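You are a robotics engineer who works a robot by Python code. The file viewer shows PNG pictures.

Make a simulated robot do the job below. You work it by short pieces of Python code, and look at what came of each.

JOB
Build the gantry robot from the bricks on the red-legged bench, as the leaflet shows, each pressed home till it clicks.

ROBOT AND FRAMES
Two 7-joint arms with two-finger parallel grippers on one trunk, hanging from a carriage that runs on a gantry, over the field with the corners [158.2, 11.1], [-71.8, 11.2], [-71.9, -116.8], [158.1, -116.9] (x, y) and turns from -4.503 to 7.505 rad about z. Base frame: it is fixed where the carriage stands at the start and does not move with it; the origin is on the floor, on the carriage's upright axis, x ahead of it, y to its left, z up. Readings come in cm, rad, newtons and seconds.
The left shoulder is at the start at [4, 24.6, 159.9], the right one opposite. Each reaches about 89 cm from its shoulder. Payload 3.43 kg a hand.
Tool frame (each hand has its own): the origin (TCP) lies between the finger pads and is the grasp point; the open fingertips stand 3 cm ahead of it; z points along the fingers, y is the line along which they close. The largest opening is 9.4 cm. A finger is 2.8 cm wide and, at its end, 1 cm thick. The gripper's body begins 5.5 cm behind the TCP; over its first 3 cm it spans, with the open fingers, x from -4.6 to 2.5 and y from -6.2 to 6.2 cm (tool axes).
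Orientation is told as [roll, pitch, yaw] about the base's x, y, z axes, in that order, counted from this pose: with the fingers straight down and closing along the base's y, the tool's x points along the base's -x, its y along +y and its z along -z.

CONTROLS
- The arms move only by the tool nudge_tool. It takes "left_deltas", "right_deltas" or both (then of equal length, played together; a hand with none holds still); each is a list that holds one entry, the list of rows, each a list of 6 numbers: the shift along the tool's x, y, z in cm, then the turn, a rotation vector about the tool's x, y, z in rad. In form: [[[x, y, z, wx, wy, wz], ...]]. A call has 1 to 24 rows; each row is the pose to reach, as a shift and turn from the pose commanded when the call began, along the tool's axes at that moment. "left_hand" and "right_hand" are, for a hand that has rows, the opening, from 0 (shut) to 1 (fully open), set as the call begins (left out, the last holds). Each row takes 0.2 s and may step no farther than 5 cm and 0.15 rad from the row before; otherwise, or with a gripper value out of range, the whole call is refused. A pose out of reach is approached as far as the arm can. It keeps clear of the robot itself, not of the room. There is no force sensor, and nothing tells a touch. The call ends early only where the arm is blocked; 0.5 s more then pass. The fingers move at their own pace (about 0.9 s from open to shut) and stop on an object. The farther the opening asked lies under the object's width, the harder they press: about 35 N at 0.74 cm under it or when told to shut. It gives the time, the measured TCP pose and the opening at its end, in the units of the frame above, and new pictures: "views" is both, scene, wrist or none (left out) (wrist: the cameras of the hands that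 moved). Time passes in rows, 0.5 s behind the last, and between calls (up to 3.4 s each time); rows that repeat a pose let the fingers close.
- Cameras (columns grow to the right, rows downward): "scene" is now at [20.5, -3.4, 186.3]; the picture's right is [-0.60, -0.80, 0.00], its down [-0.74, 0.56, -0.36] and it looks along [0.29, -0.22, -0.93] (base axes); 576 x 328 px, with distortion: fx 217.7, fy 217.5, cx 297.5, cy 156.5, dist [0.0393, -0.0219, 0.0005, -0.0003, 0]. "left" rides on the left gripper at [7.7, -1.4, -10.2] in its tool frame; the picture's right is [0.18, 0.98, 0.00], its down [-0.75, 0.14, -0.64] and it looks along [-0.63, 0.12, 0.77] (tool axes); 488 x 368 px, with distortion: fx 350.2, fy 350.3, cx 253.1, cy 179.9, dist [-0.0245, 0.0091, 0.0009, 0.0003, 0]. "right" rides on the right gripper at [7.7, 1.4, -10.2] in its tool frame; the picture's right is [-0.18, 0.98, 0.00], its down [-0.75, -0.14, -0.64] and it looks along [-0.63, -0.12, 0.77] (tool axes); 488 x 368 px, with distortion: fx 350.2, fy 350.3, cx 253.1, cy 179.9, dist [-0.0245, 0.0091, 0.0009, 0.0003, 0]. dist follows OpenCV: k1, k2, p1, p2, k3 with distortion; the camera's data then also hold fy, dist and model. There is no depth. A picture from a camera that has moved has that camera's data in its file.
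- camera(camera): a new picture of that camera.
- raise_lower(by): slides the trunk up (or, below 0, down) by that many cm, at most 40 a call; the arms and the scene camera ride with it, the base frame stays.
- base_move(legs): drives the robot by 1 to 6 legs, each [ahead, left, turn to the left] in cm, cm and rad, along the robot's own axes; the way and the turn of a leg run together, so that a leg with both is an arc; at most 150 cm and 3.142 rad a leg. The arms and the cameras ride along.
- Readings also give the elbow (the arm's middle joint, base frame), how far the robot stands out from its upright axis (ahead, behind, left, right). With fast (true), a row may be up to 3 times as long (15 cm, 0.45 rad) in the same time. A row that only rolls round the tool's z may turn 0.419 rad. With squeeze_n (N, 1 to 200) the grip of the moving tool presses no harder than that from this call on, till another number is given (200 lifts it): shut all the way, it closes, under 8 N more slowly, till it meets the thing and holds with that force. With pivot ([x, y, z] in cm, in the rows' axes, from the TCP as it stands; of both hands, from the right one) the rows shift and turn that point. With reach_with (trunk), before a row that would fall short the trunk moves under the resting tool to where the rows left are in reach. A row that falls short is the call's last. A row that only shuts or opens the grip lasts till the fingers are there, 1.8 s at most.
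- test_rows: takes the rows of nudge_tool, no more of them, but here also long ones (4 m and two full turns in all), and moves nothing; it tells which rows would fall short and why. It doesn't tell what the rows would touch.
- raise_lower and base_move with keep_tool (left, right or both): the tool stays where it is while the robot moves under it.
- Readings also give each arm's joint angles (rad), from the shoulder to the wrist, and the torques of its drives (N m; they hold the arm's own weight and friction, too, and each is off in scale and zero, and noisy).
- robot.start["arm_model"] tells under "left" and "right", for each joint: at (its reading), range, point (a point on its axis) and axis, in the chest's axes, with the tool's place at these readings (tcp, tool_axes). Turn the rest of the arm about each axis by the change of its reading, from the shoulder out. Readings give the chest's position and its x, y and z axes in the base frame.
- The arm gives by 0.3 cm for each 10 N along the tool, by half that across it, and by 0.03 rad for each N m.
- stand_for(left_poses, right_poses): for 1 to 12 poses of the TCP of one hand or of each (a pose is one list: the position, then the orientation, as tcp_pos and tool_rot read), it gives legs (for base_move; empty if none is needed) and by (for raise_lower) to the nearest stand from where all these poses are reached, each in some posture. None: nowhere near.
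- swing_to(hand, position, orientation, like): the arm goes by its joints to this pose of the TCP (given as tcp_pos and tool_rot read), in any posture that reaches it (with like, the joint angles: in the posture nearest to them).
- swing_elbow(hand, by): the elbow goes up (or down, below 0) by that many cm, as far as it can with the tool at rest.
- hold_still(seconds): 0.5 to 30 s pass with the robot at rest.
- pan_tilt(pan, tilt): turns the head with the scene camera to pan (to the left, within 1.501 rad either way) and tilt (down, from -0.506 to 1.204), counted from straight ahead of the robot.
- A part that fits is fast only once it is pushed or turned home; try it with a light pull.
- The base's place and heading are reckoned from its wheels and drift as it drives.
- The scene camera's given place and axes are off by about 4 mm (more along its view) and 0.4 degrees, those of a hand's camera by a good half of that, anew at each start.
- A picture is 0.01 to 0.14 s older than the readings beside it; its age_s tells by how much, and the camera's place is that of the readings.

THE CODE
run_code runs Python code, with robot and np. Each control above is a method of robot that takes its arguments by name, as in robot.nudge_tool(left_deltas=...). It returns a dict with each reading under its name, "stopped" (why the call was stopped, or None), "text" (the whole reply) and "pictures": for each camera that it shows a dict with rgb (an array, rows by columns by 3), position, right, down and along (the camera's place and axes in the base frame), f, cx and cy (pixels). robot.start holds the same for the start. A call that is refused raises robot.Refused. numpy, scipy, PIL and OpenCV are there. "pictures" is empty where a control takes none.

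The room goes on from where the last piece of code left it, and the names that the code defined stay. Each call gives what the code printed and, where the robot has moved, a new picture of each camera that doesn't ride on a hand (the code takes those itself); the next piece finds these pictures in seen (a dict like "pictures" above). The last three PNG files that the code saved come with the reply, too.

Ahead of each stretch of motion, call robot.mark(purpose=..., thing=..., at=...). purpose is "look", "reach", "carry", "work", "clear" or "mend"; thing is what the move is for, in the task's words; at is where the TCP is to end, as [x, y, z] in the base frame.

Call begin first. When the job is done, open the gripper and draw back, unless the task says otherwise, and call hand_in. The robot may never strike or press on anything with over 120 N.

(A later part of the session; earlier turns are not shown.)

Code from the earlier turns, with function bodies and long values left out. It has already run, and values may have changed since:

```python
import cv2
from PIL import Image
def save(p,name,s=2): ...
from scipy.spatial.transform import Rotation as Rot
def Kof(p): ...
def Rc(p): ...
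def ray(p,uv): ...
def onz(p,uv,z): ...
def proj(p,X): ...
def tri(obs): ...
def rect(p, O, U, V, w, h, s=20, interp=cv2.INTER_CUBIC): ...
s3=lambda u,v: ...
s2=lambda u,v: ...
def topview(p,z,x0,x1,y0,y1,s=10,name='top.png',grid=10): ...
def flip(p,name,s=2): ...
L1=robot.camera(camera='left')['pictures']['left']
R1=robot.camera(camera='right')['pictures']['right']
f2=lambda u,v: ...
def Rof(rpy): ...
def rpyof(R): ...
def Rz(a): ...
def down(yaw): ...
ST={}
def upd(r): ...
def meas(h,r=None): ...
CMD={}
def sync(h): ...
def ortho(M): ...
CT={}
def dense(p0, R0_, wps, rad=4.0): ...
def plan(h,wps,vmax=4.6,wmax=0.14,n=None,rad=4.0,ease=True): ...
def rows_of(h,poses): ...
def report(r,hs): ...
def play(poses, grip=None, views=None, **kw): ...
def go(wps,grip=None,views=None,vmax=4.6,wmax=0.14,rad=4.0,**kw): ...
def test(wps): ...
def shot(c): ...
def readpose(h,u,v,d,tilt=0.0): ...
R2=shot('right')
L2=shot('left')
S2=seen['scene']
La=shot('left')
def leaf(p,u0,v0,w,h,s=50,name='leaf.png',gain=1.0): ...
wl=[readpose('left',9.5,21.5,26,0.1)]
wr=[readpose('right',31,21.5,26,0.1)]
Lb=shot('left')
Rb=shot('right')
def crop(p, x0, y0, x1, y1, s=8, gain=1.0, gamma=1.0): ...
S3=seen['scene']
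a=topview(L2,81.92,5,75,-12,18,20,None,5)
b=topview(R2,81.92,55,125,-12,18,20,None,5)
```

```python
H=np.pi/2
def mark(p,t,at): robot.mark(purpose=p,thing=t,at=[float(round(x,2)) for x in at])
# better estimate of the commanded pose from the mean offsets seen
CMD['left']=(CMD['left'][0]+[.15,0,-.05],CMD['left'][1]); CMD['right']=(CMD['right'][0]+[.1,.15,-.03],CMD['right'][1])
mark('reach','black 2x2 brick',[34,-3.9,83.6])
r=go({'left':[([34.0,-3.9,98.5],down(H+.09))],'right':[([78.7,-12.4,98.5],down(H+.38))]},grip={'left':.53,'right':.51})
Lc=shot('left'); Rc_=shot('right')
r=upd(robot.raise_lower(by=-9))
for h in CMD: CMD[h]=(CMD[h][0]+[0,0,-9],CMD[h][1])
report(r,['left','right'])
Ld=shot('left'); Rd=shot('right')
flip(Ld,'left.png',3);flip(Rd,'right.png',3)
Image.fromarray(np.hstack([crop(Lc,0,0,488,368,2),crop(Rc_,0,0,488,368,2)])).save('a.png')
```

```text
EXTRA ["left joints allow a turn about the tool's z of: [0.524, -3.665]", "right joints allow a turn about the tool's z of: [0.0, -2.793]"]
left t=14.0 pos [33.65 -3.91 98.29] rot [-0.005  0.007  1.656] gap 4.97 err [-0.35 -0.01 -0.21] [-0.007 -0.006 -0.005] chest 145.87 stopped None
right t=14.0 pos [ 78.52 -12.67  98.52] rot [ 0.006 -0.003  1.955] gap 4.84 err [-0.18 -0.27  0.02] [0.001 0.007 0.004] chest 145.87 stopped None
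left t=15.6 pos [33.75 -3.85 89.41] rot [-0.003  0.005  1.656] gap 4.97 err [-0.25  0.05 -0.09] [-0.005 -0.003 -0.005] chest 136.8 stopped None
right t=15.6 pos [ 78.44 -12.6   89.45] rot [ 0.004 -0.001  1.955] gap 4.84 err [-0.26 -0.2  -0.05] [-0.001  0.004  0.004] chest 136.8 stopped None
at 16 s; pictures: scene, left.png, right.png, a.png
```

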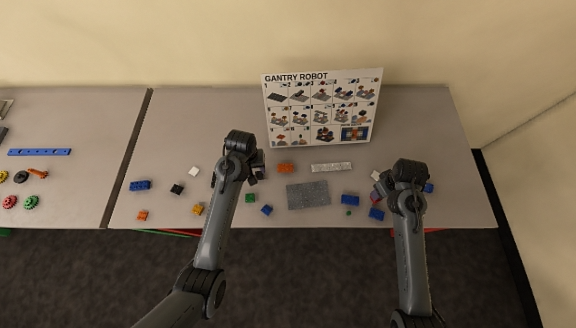

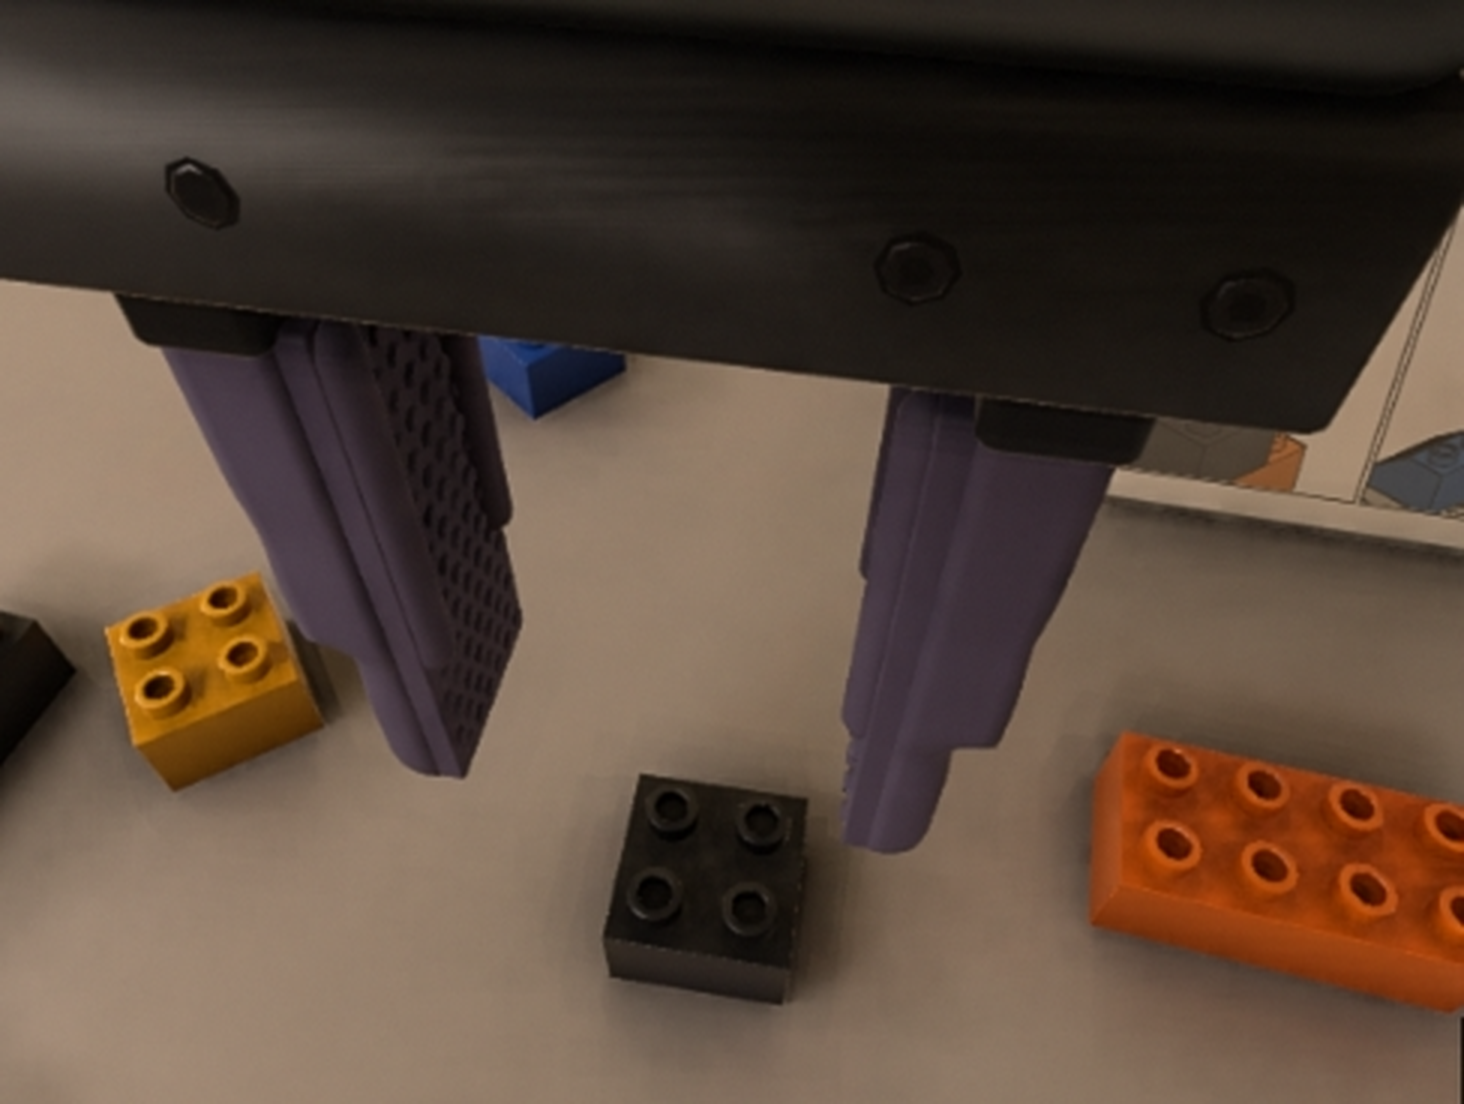

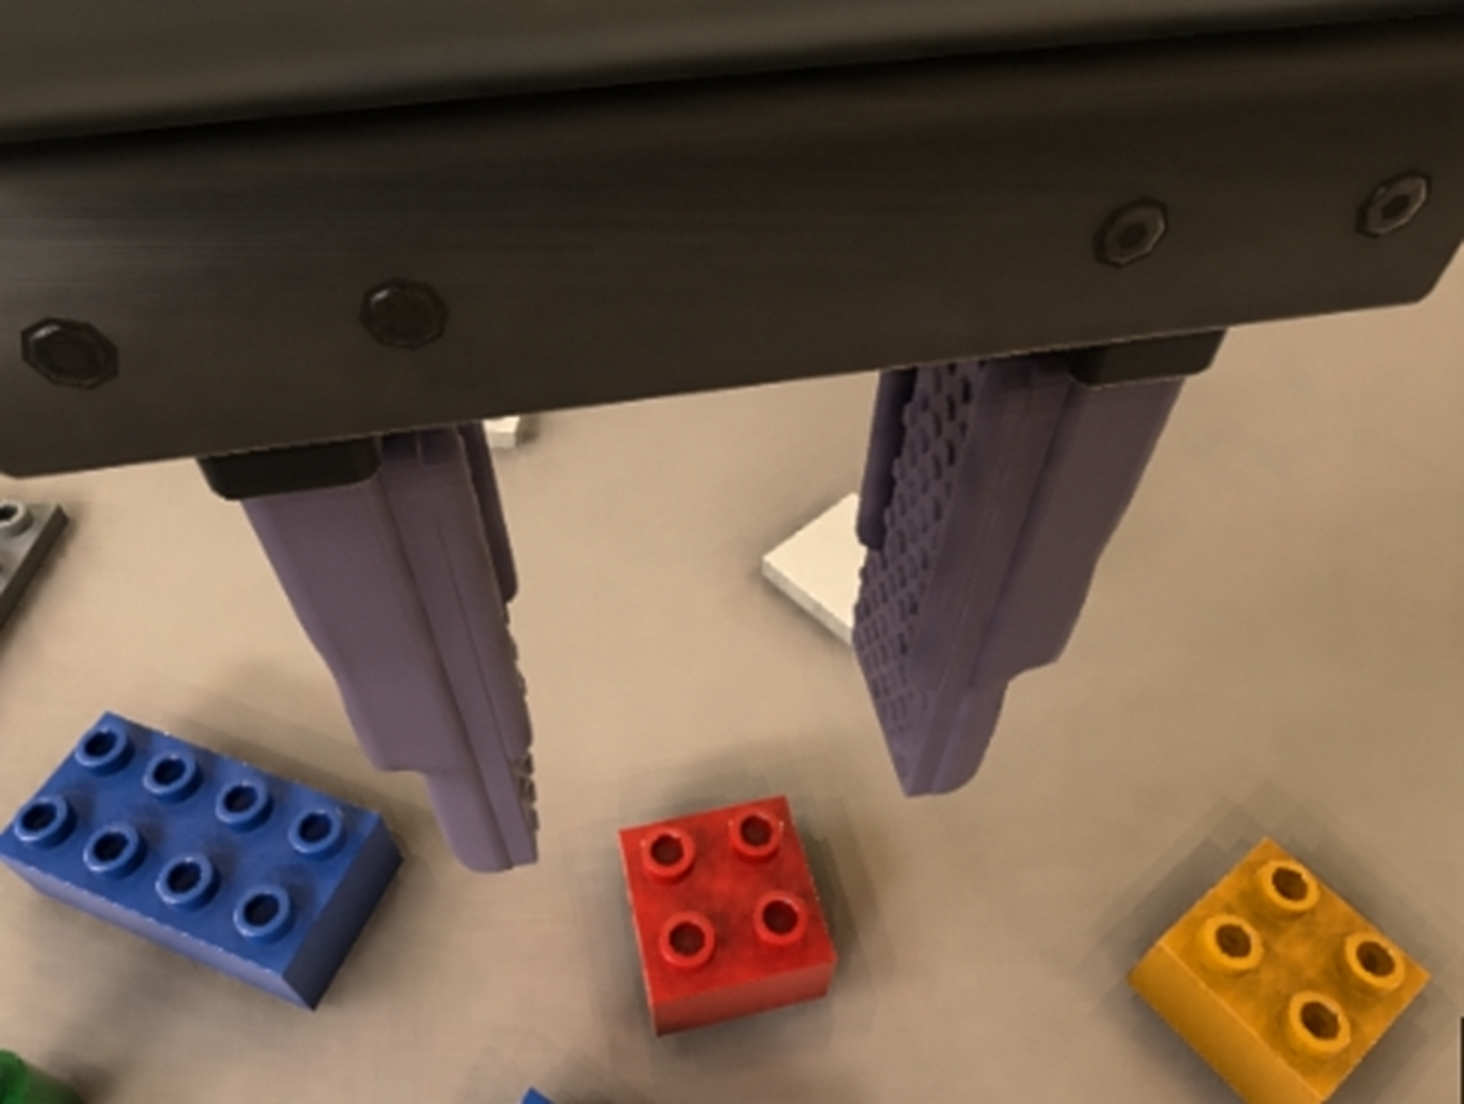

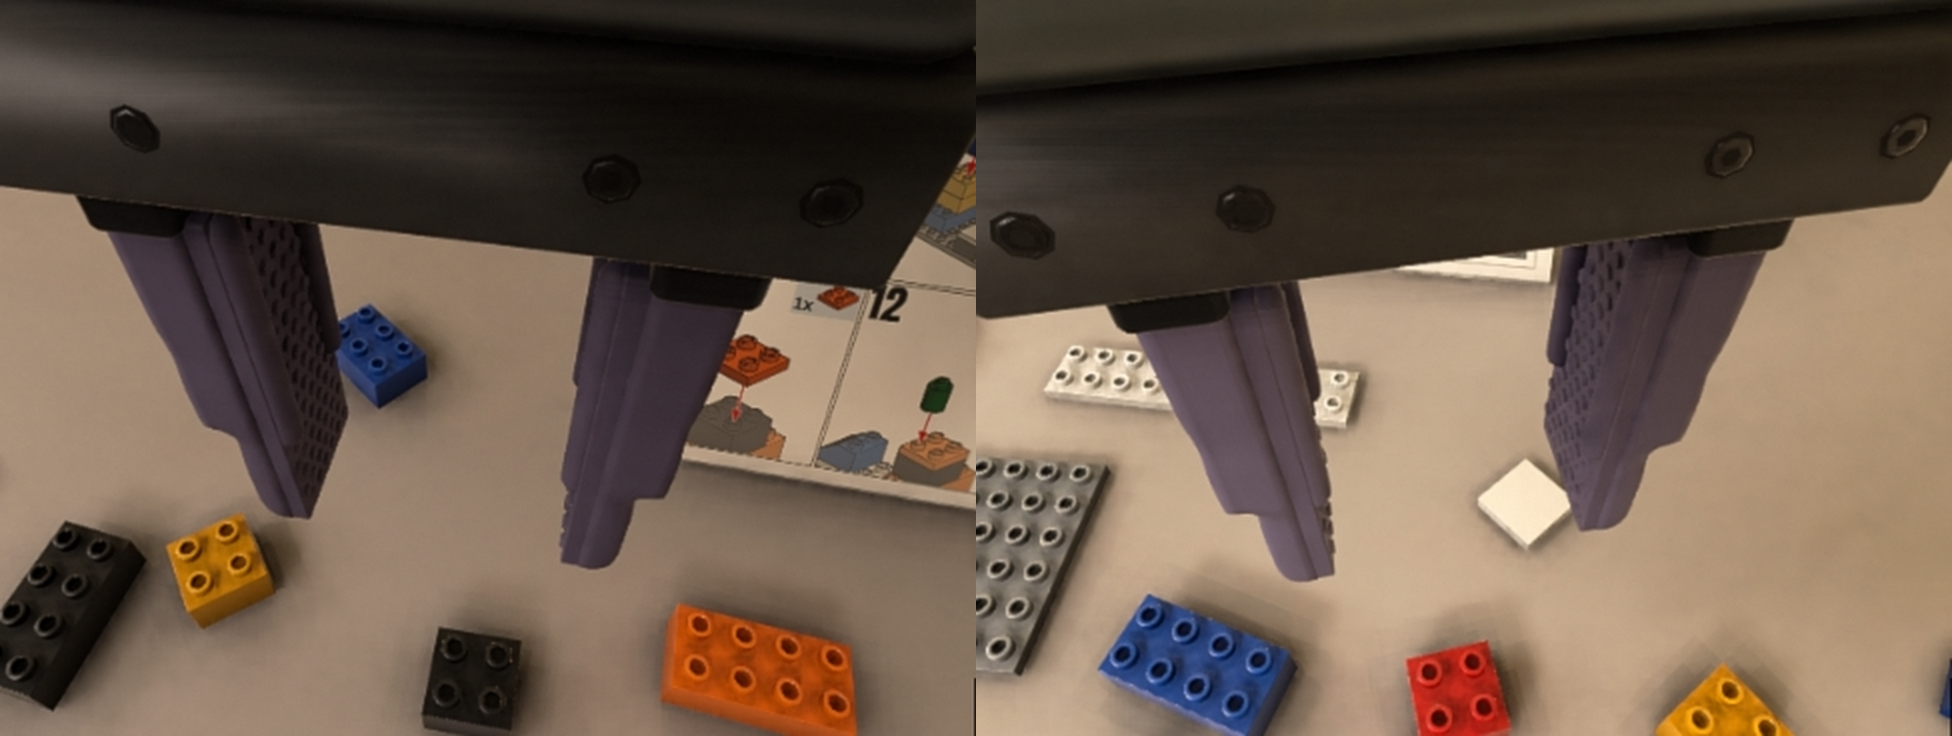

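```python
src=r'''
from scipy.spatial import ConvexHull
from scipy.ndimage import map_coordinates
G=dict(pitch=1.6,clr=0.02,hb=1.92,hp=0.64,sr=0.48,si=0.31,sh=0.36)
def TT(R=None,t=(0,0,0)):
    T=np.eye(4); T[:3,3]=t
    if R is not None: T[:3,:3]=R
    return T
def Tp(x,y,z,yaw=0.): return TT(Rz(yaw),(x,y,z))
inv=np.linalg.inv
def ap(T,X): return np.asarray(X,float)@T[:3,:3].T+T[:3,3]
def ex(d): return TT(Rot.from_rotvec(d[3:6]).as_matrix(),d[:3])
def lg(T): return np.r_[T[:3,3],Rot.from_matrix(T[:3,:3]).as_rotvec()]
def six(T): return np.r_[T[:3,3],Rot.from_matrix(T[:3,:3]).as_euler('xyz')]
def hull(V):
    e=ConvexHull(np.array(V,float)).equations; return np.unique(np.round(e,5),axis=0)
def boxV(x0,x1,y0,y1,z0,z1): return [(x,y,z) for x in (x0,x1) for y in (y0,y1) for z in (z0,z1)]
class Part:
    def __init__(s,kind,nx,ny):
        s.kind,s.nx,s.ny=kind,nx,ny; q=G['pitch']
        a=nx*q/2-G['clr']; b=ny*q/2-G['clr']; h=G['hp'] if kind in('plate','tile') else G['hb']; s.a,s.b,s.h=a,b,h
        st=[((i-(nx-1)/2)*q,(j-(ny-1)/2)*q) for i in range(nx) for j in range(ny)]
        if kind=='tile': st=[]
        if kind=='slope': st=[x for x in st if x[0]<0]     # falls toward +x
        s.st=np.array(st).reshape(-1,2); Pn=[];Tn=[];Ty=[]
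        if kind=='round':
            th=np.arange(24)*np.pi/12; V=[(a*np.cos(t),a*np.sin(t),z) for t in th for z in (0,h)]
            for z in (0,h):
                for t in th: Pn.append((a*np.cos(t),a*np.sin(t),z)); Tn.append((-np.sin(t),np.cos(t),0)); Ty.append(0)
        else:
            pr=[(-a,0),(a,0),(a,h),(-a,h)] if kind!='slope' else [(-a,0),(a,0),(a,G.get('lip',.34)),(0,h),(-a,h)]
            V=[(x,y,z) for x,z in pr for y in (-b,b)]; E=[]
            for k,(x,z) in enumerate(pr):
                x2,z2=pr[(k+1)%len(pr)]; E+=[((x,-b,z),(x,b,z)),((x,-b,z),(x2,-b,z2)),((x,b,z),(x2,b,z2))]
            for A,B in E:
                A=np.array(A);B=np.array(B);Ln=np.linalg.norm(B-A); n=max(2,int(Ln/.14))
                for u in np.linspace(.12,Ln-.12,n): Pn.append(A+(B-A)*u/Ln); Tn.append((B-A)/Ln); Ty.append(4 if A[2]==0 and B[2]==0 else 0)
        s.H=hull(V); s.V=np.array(V)
        for x,y in s.st:
            for rr,z,n,ty in [(G['sr'],h+G['sh'],16,1),(G['si'],h+G['sh'],14,2),(G['sr'],h,16,3)]:
                for t in (np.arange(n)+.5)*2*np.pi/n: Pn.append((x+rr*np.cos(t),y+rr*np.sin(t),z)); Tn.append((-np.sin(t),np.cos(t),0)); Ty.append(ty)
        s.P=np.array(Pn,float); s.T=np.array(Tn,float); s.Ty=np.array(Ty)
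    def samples(s,c):
        if s.kind!='round': return s.P,s.T,s.Ty
        d=np.hypot(c[0],c[1]); t0=np.arctan2(c[1],c[0]); dt=np.arccos(min(1,s.a/d)); Q=[(s.a*np.cos(t),s.a*np.sin(t),z) for t in (t0+dt,t0-dt) for z in np.linspace(.15,s.h-.15,12)]
        return np.r_[s.P,Q],np.r_[s.T,np.tile([0,0,1.],(24,1))],np.r_[s.Ty,np.zeros(24,int)]
def hit_hull(Hh,X,c,shrink=0.012):
    D=c-X; num=-(X@Hh[:,:3].T+Hh[:,3]+shrink); den=D@Hh[:,:3].T
    den=np.where(np.abs(den)<1e-9,1e-9,den); t=num/den
    t0=np.max(np.where(den<0,t,0),1).clip(0); t1=np.min(np.where(den>0,t,1),1).clip(None,1)
    return t0<t1
def hit_part(pt,X,c,grow=0.):
    o=hit_hull(pt.H,X,c,0.012-grow)
    if len(pt.st):
        D=c-X; dz=np.where(np.abs(D[:,2])<1e-6,1e-6,D[:,2])
        ta=(pt.h-X[:,2])/dz; tb=(pt.h+G['sh']-.012+grow-X[:,2])/dz; t0=np.minimum(ta,tb).clip(0,1); t1=np.maximum(ta,tb).clip(0,1)
        k=np.where(t1>t0)[0]
        if len(k):
            rel=pt.st[None]-X[k,None,:2]; Dk=D[k,None,:2]; tt=(rel*Dk).sum(2)/((Dk**2).sum(2)+1e-9); tt=np.clip(tt,t0[k,None],t1[k,None])
            o[k]|=(np.linalg.norm(rel-tt[...,None]*Dk,axis=2)<G['sr']-.02+grow).any(1)
    return o
def grip_hulls(gap,m=.1):
    g=gap/2; Hs=[hull(boxV(-4.6,2.75,-6.3,6.3,-8.5,-5.4))]
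    for s in (1,-1):
        Hs.append(hull([(x,s*y,z) for x,y,z in boxV(-1.35-m,1.35+m,g-m,g+1+m,0,3+m)]))
        Hs.append(hull([(x,s*y,z) for x,y,z in boxV(-1.55-m,1.55+m,g-m,g+1.75+m,-5.5,1.+m)+boxV(-1.6-m,1.6+m,g-m,g+2.3,-5.5,-4.)]))
    return Hs
def projc(p,c):
    x=c[:,0]/c[:,2]; y=c[:,1]/c[:,2]; k1,k2,p1,p2,k3=p['dist']; r2=np.minimum(x*x+y*y,4)
    f=1+k1*r2+k2*r2*r2
    return np.c_[p['f']*(x*f+2*p1*x*y+p2*(r2+2*x*x))+p['cx'],p['fy']*(y*f+p1*(r2+2*y*y)+2*p2*x*y)+p['cy']]
def prep(p):
    if 'I' not in p:
        a=np.sqrt(p['rgb'].astype(np.float32)+6)*16
        a=cv2.GaussianBlur(a,(0,0),.45); p['I']=cv2.resize(a,None,fx=4,fy=4,interpolation=cv2.INTER_CUBIC)
    return p['I']
def samp(p,uv):
    I=prep(p); m=((uv+.5)*4-.5).astype(np.float32)
    return cv2.remap(I,m[...,0],m[...,1],cv2.INTER_LINEAR,borderMode=cv2.BORDER_REPLICATE)
def Ttool(p): return TT(p['tool'][1],p['tool'][0])
HE={h:TT(CT[h][1],CT[h][0]) for h in CT} if 'HE' not in globals() else HE
def Tcam(p): return Ttool(p)@HE[p['cam']]
def visible(p,items,Tc,occ=()):
    # items: [(part,T)] in the group frame, Tc: group -> camera; occ: [(part,T in camera)]
    Ps=[];Ts=[];Ys=[];Is=[]; cg=inv(Tc)[:3,3]
    for i,(pt,T) in enumerate(items):
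        a,b,y=pt.samples(ap(inv(T),cg)); Ps.append(ap(T,a)); Ts.append(b@T[:3,:3].T); Ys.append(y); Is.append(np.full(len(y),i))
    X=np.concatenate(Ps);Tn=np.concatenate(Ts);Y=np.concatenate(Ys);I=np.concatenate(Is)
    C=ap(Tc,X); C[:,2]=np.maximum(C[:,2],.1); uv=projc(p,C); hh,ww=p['rgb'].shape[:2]
    k=(C[:,2]>3)&(uv[:,0]>3)&(uv[:,0]<ww-4)&(uv[:,1]>3)&(uv[:,1]<hh-4); X,Tn,Y,I,C=X[k],Tn[k],Y[k],I[k],C[k]
    o=np.zeros(len(X),bool)
    if len(X)==0: return X,Tn,Y,I
    for pt,T in items: Ti=inv(T); o|=hit_part(pt,ap(Ti,X),ap(Ti,cg))
    for pt,T in occ: Ti=inv(T); o|=hit_part(pt,ap(Ti,C),Ti[:3,3],.1)
    if p['cam']!='scene':
        E=HE[p['cam']]; Xt=ap(E,C)
        for Hh in grip_hulls(p['gap'],p.get('margin',.1)): o|=hit_hull(Hh,Xt,E[:3,3],0)
    return X[~o],Tn[~o],Y[~o],I[~o]
def normals(p,Tc,X,Tn):
    uv=projc(p,ap(Tc,X)); t=projc(p,ap(Tc,X+.01*Tn))-uv; t/=np.linalg.norm(t,axis=1,keepdims=True)+1e-12
    return uv,t,np.c_[-t[:,1],t[:,0]]
def gradp(p,uv,t,n,Y,offs,sgn):
    g=0
    for a in (-.7,0,.7):
        q=uv[:,None]+n[:,None]*offs[None,:,None]+a*t[:,None]
        g=g+(samp(p,q+.4*n[:,None])-samp(p,q-.4*n[:,None]))/.8/3
    m=np.linalg.norm(g,axis=2)/np.sqrt(3); lum=g.mean(2)*sgn[:,None]
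    m=np.where((Y==2)[:,None],np.where(lum>0,m,0),m); m=np.where((Y==1)[:,None],np.where(lum<0,m,m*.3),m)
    return m
def outward(p,Tc,X,Tn,uv,n):
    o=np.cross(Tn,[0,0,1.]); return np.sign(((projc(p,ap(Tc,X+.01*o))-uv)*n).sum(1))
def search(p,Tc,X,Tn,Y,R):
    uv,t,n=normals(p,Tc,X,Tn); offs=np.arange(-R-.25,R+.26,.25); m=gradp(p,uv,t,n,Y,offs,outward(p,Tc,X,Tn,uv,n))
    pk=(m[:,1:-1]>=m[:,:-2])&(m[:,1:-1]>m[:,2:]); sc=np.where(pk,m[:,1:-1]*np.exp(-.5*(offs[1:-1]/(R*.7))**2),0)
    j=sc.argmax(1)+1; i=np.arange(len(j)); a,b,c=m[i,j-1],m[i,j],m[i,j+1]
    d=offs[j]+.25*np.clip(.5*(a-c)/(a-2*b+c-1e-9),-.5,.5); st=np.where(sc.max(1)>0,b,0)
    w=np.clip((st-1.5)/8,0,1)*np.array(WT)[Y]
    return uv+n*d[:,None],n,w,d
WT=[1,.6,1,.25,.6]
def score(p,Tc,X,Tn,Y):
    uv,t,n=normals(p,Tc,X,Tn); m=gradp(p,uv,t,n,Y,np.zeros(1),outward(p,Tc,X,Tn,uv,n))[:,0]
    return (np.sqrt(np.minimum(m,25))*np.array(WT)[Y]).mean()
def coarse(p,items,Tc,occ=(),rng=.6,step=.075,yaws=(0,),ry=None):
    X,Tn,Y,I=visible(p,items,Tc,occ)
    if len(X)>900: k=np.random.RandomState(0).choice(len(X),900,replace=False); X,Tn,Y=X[k],Tn[k],Y[k]
    best=(-1,None); ry=rng if ry is None else ry
    for a in yaws:
        for x in np.arange(-rng,rng+1e-6,step):
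            for y in np.arange(-ry,ry+1e-6,step):
                T=Tc@Tp(x,y,0,a); s=score(p,T,X,Tn,Y)
                if s>best[0]: best=(s,T)
    return best[1]
def fit(p,items,Tc,sig,occ=(),Tprior=None,Rs=(2.5,2,1.5,1.25,1.25,1),spx=1.0,pivot=(0,0,0)):
    Pv=TT(None,pivot); Tprior=Tc if Tprior is None else Tprior; sig=np.array(sig,float)
    for R in Rs:
        X,Tn,Y,I=visible(p,items,Tc,occ); q,n,w,d=search(p,Tc,X,Tn,Y,R)
        for it in range(3):
            res=lambda T:((projc(p,ap(T,X))-q)*n).sum(1)
            r0=res(Tc); J=np.stack([(res(Tc@Pv@ex(np.eye(6)[k]*1e-4)@inv(Pv))-r0)/1e-4 for k in range(6)],1)
            W=w/(1+(r0/(.35*R))**2)/spx**2; e=lg(inv(Tprior@Pv)@Tc@Pv)
            A=J.T@(J*W[:,None])+np.diag(1/sig**2); dl=-np.linalg.solve(A,J.T@(W*r0)+e/sig**2); Tc=Tc@Pv@ex(dl)@inv(Pv)
    r0=res(Tc)
    return Tc,dict(n=len(X),good=float((w*(np.abs(r0)<.6)).sum()),rms=float(np.sqrt((w*r0**2).sum()/(w.sum()+1e-9))),sd=np.sqrt(np.diag(inv(A))),X=X,q=q,nn=n,w=w,Y=Y,I=I,r=r0,A=A)
def overlay(p,groups,name='ov.png',box=None,s=5,gain=1.,gamma=.75):
    # groups: [(items,Tc,occ)]; drawn on the picture turned upright
    hh,ww=p['rgb'].shape[:2]; UV=[]
    for items,Tc,occ in groups:
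        X,Tn,Y,I=visible(p,items,Tc,occ); UV.append(np.array([ww-1,hh-1])-projc(p,ap(Tc,X)))
    if box is None:
        U=np.concatenate(UV); box=(max(0,U[:,0].min()-14),max(0,U[:,1].min()-14),min(ww,U[:,0].max()+14),min(hh,U[:,1].max()+14))
    box=[int(b) for b in box]; s=s or int(min(8,1300/(box[2]-box[0]),900/(box[3]-box[1])))
    im=crop(p,*box,s,gain,gamma).copy()
    for U,c in zip(UV,[(0,255,0),(0,255,255),(255,0,255),(255,255,0)]*5):
        for u,v in U: cv2.circle(im,(int(round(((u-box[0]+.5)*s-.5)*8)),int(round(((v-box[1]+.5)*s-.5)*8))),8,c,-1,cv2.LINE_AA,3)
    if name: Image.fromarray(im).save(name)
    return im
'''
exec(src)
def mkparts():
    global PT
    PT=dict(b22=Part('brick',2,2),b24=Part('brick',2,4),b23=Part('brick',2,3),t22=Part('tile',2,2),p22=Part('plate',2,2),p210=Part('plate',2,10),base=Part('plate',10,6),slope=Part('slope',2,2),round=Part('round',1,1))
mkparts()
for p,h,rr in [(L1,'left',None),(R1,'right',None)]:
    p['cam']=h;p['gap']=9.4; Tcc=TT(ortho(Rc(p)),p['position'])@inv(HE[h]); p['tool']=(Tcc[:3,3],Tcc[:3,:3])
import time
I4=np.eye(4); ZB=80.0
def loose(p,key,x,y,yaw,rng=.6,yaws=(-.1,0,.1),sig=(1,1,.5,.003,.003,.3),z=None,verbose=True):
    it=[(PT[key],I4)]; T0=inv(Tcam(p))@Tp(x,y,ZB if z is None else z,yaw)
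    T=coarse(p,it,T0,(),rng,.1,yaws); T,inf=fit(p,it,T,sig)
    W=Tcam(p)@T
    if verbose: print(p['cam'],key,six(W),'n',inf['n'],'good %.0f rms %.2f'%(inf['good'],inf['rms']),'sd',inf['sd'][:3])
    return W,(it,T,()),inf
t0=time.time()
g=[loose(Rd,'b22',78.7,-12.4,.38),loose(Rd,'b24',69.0,-13.3,H-.1),loose(Rd,'b22',88.4,-12,.9)]
overlay(Rd,[x[1] for x in g],'a.png',s=4)
g2=[loose(Ld,'b22',34,-3.9,.09),loose(Ld,'b24',44,-.6,H),loose(Ld,'b22',22.8,-2.2,.75)]
overlay(Ld,[x[1] for x in g2],'b.png',s=4); print(time.time()-t0)
overlay(Rd,[g[1][1]],'c.png',s=9)
```

```text
right b22 [ 78.869 -12.927  79.751  -0.001  -0.001   0.423] n 328 good 200 rms 0.44 sd [0.009 0.022 0.055]
right b24 [ 68.977 -13.827  79.898   0.      0.002   1.412] n 530 good 278 rms 0.49 sd [0.012 0.028 0.04 ]
right b22 [ 88.59  -12.257  79.898  -0.      0.001   0.834] n 279 good 166 rms 0.46 sd [0.04  0.009 0.062]
left b22 [33.869 -3.881 80.043 -0.001 -0.     0.104] n 297 good 194 rms 0.38 sd [0.009 0.024 0.056]
left b24 [44.064 -0.76  80.193 -0.     0.002  1.577] n 467 good 273 rms 0.41 sd [0.026 0.018 0.044]
left b22 [22.761 -2.392 80.266  0.    -0.     0.784] n 301 good 183 rms 0.45 sd [0.015 0.058 0.067]
4.379260778427124
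at 16 s; pictures: a.png, b.png, c.png
```

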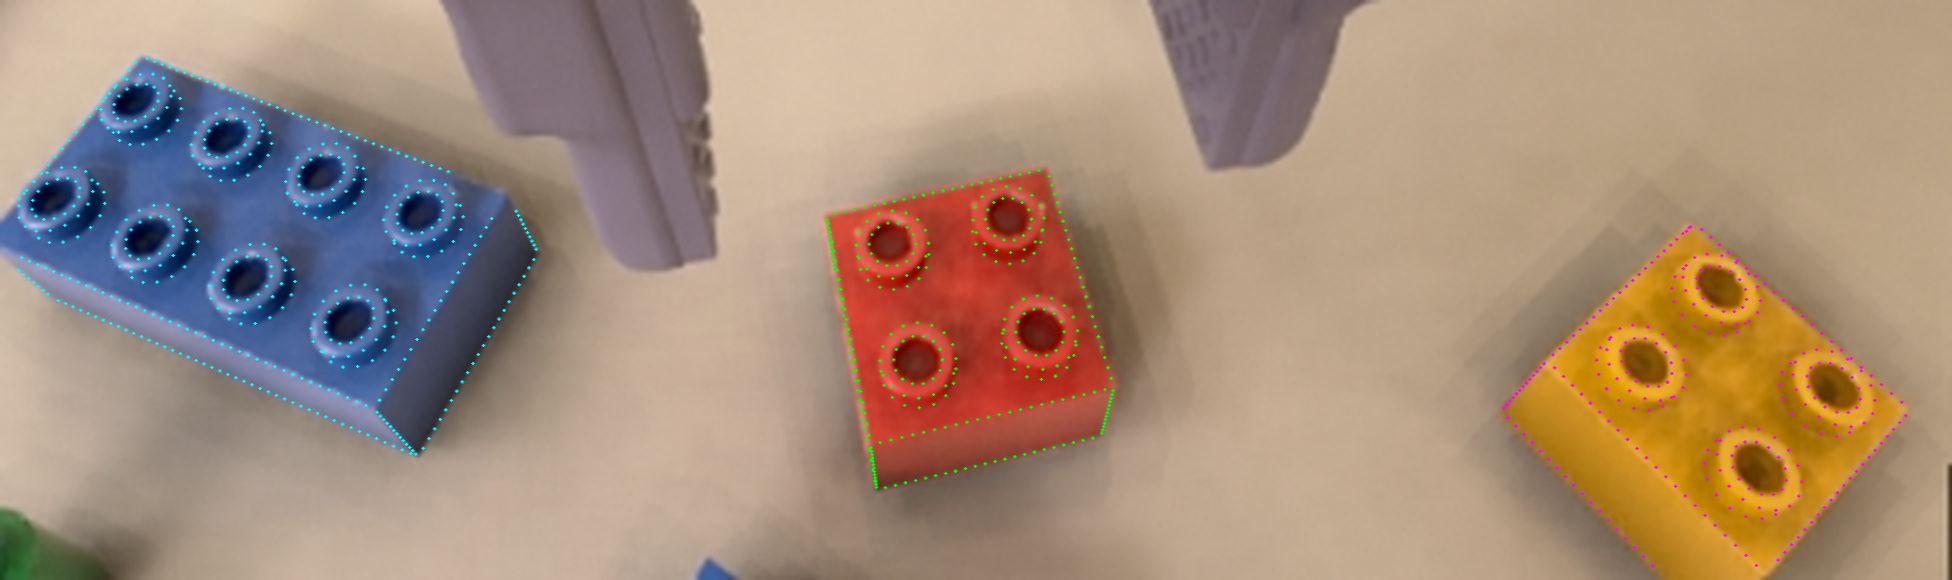

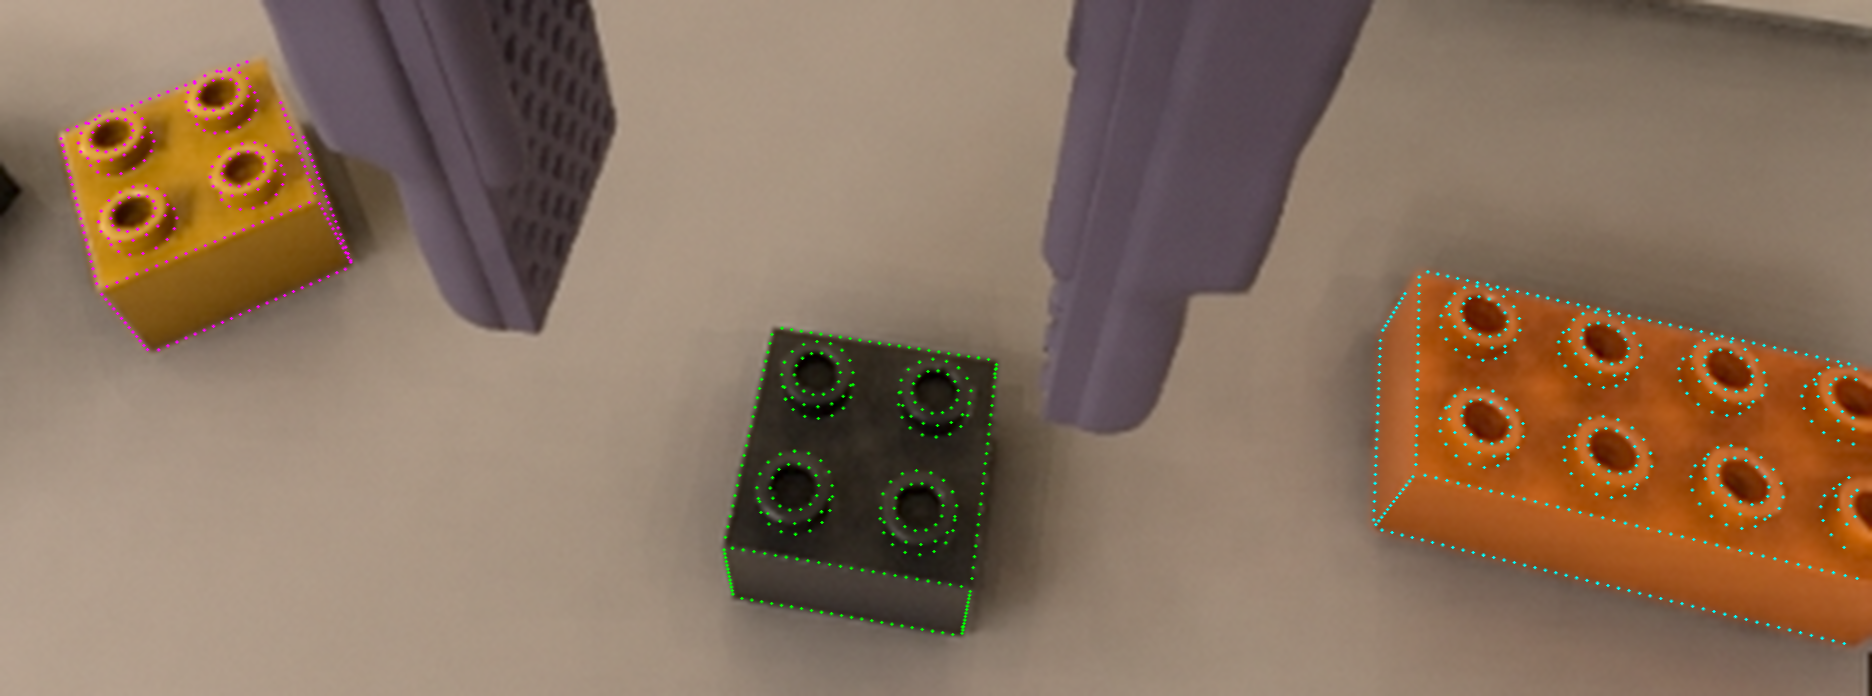

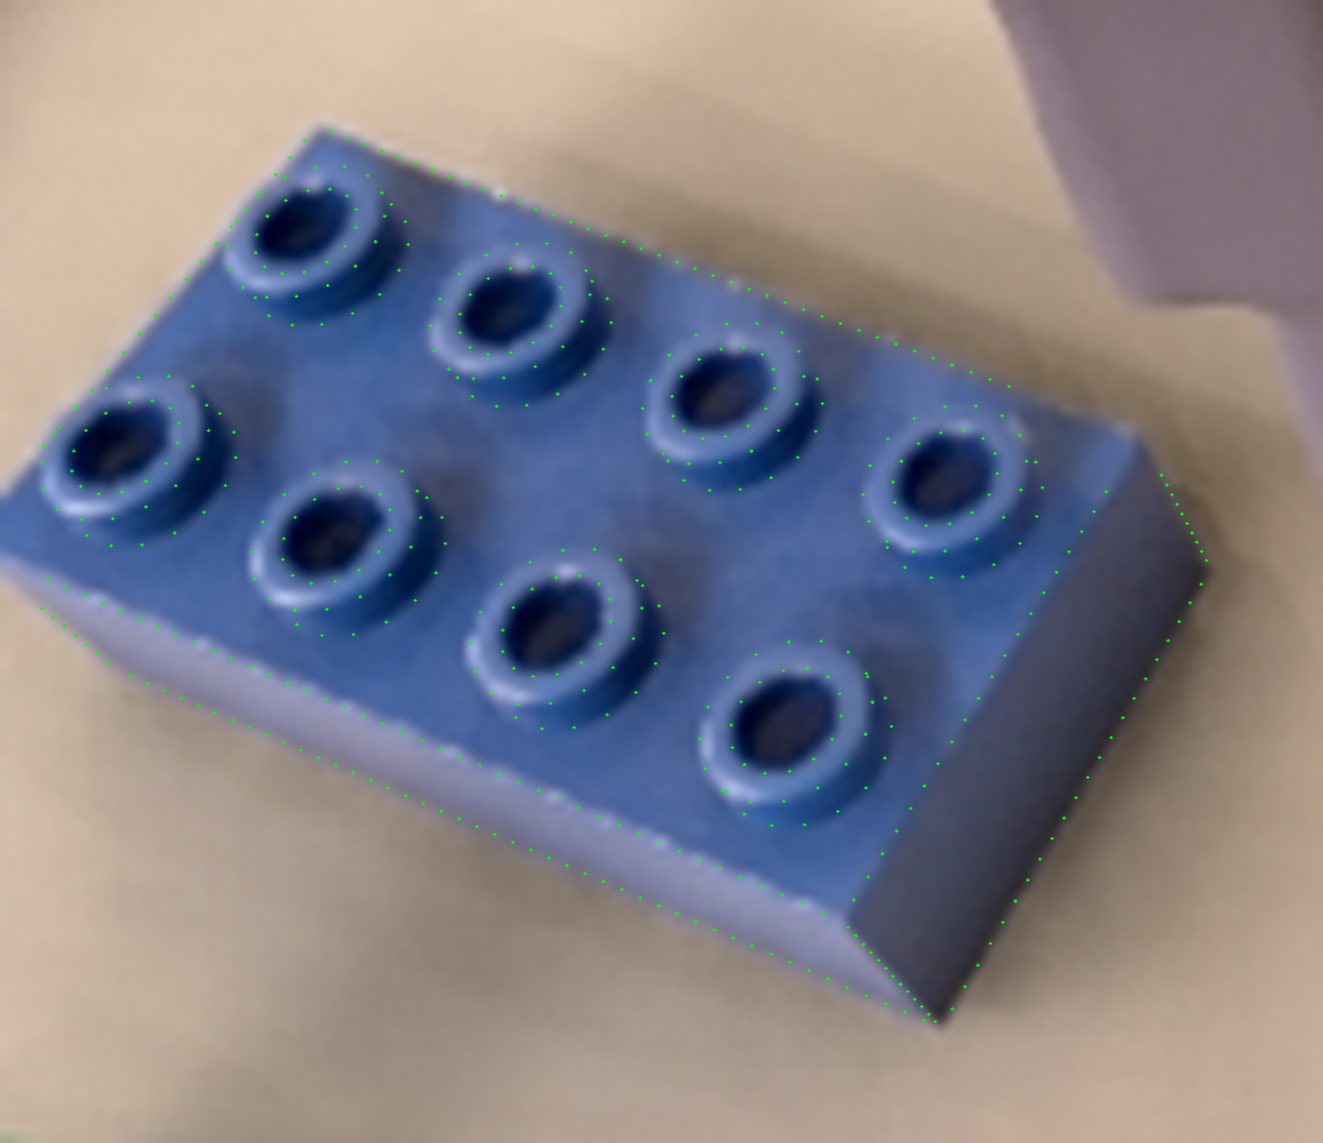

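```python
cases=[(Rd,'b22',g[0][1][1]),(Rd,'b24',g[1][1][1]),(Rd,'b22',g[2][1][1]),(Ld,'b22',g2[0][1][1]),(Ld,'b24',g2[1][1][1]),(Ld,'b22',g2[2][1][1])]
def evalG():
    mkparts(); s=0;n=0
    for p,k,T in cases:
        T2,inf=fit(p,[(PT[k],I4)],T,(1,1,.5,.005,.005,.3),Rs=(1.5,1.25)); s+=(inf['w']*np.minimum(inf['r']**2,.8)).sum(); n+=inf['w'].sum()
    return s/n
for rep in range(2):
    for k,vs in [('si',[.27,.28,.29,.3,.31]),('sr',[.44,.45,.46,.47,.48]),('sh',[.3,.32,.34,.36,.38,.4]),('clr',[0,.01,.02,.03,.04]),('hb',[1.84,1.88,1.92,1.96])]:
        e=[]
        for v in vs: G[k]=v; e.append(evalG())
        G[k]=vs[int(np.argmin(e))]
        if rep: print(k,vs,np.round(e,4))
mkparts(); print(G)
def fingers_ov(p,box,s=6):
    im=crop(p,*box,s,1.2,.7).copy(); E=inv(HE[p['cam']]); gg=p['gap']/2
    for sg in (1,-1):
        for A,B in [((1.4,gg,3),(-1.4,gg,3)),((1.4,gg,3),(1.4,gg+1,3)),((1.4,gg,3),(1.4,gg,-3)),((-1.4,gg,3),(-1.4,gg,-3)),((1.4,gg+1,3),(1.4,gg+1,1))]:
            U=np.array([487,367])-projc(p,ap(E,np.array([A,B])*[1,sg,1])); U=((U-box[:2]+.5)*s-.5)
            cv2.line(im,tuple(int(x) for x in U[0]),tuple(int(x) for x in U[1]),(0,255,0),1,cv2.LINE_AA)
    return im
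Image.fromarray(np.vstack([fingers_ov(Ld,(110,170,350,300)),fingers_ov(Rd,(120,170,360,300))])).save('a.png')
Image.fromarray(np.vstack([fingers_ov(Lb,(60,170,400,305),5),fingers_ov(Rb,(70,170,410,305),5)])).save('b.png')
```

```text
si [0.27, 0.28, 0.29, 0.3, 0.31] [0.123 0.107 0.108 0.127 0.16 ]
sr [0.44, 0.45, 0.46, 0.47, 0.48] [0.139 0.118 0.107 0.107 0.12 ]
sh [0.3, 0.32, 0.34, 0.36, 0.38, 0.4] [0.167 0.143 0.124 0.113 0.106 0.107]
clr [0, 0.01, 0.02, 0.03, 0.04] [0.176 0.151 0.13  0.116 0.106]
hb [1.84, 1.88, 1.92, 1.96] [0.121 0.11  0.106 0.109]
{'pitch': 1.6, 'clr': 0.04, 'hb': 1.92, 'hp': 0.64, 'sr': 0.47, 'si': 0.28, 'sh': 0.38}
at 16 s; pictures: a.png, b.png
```

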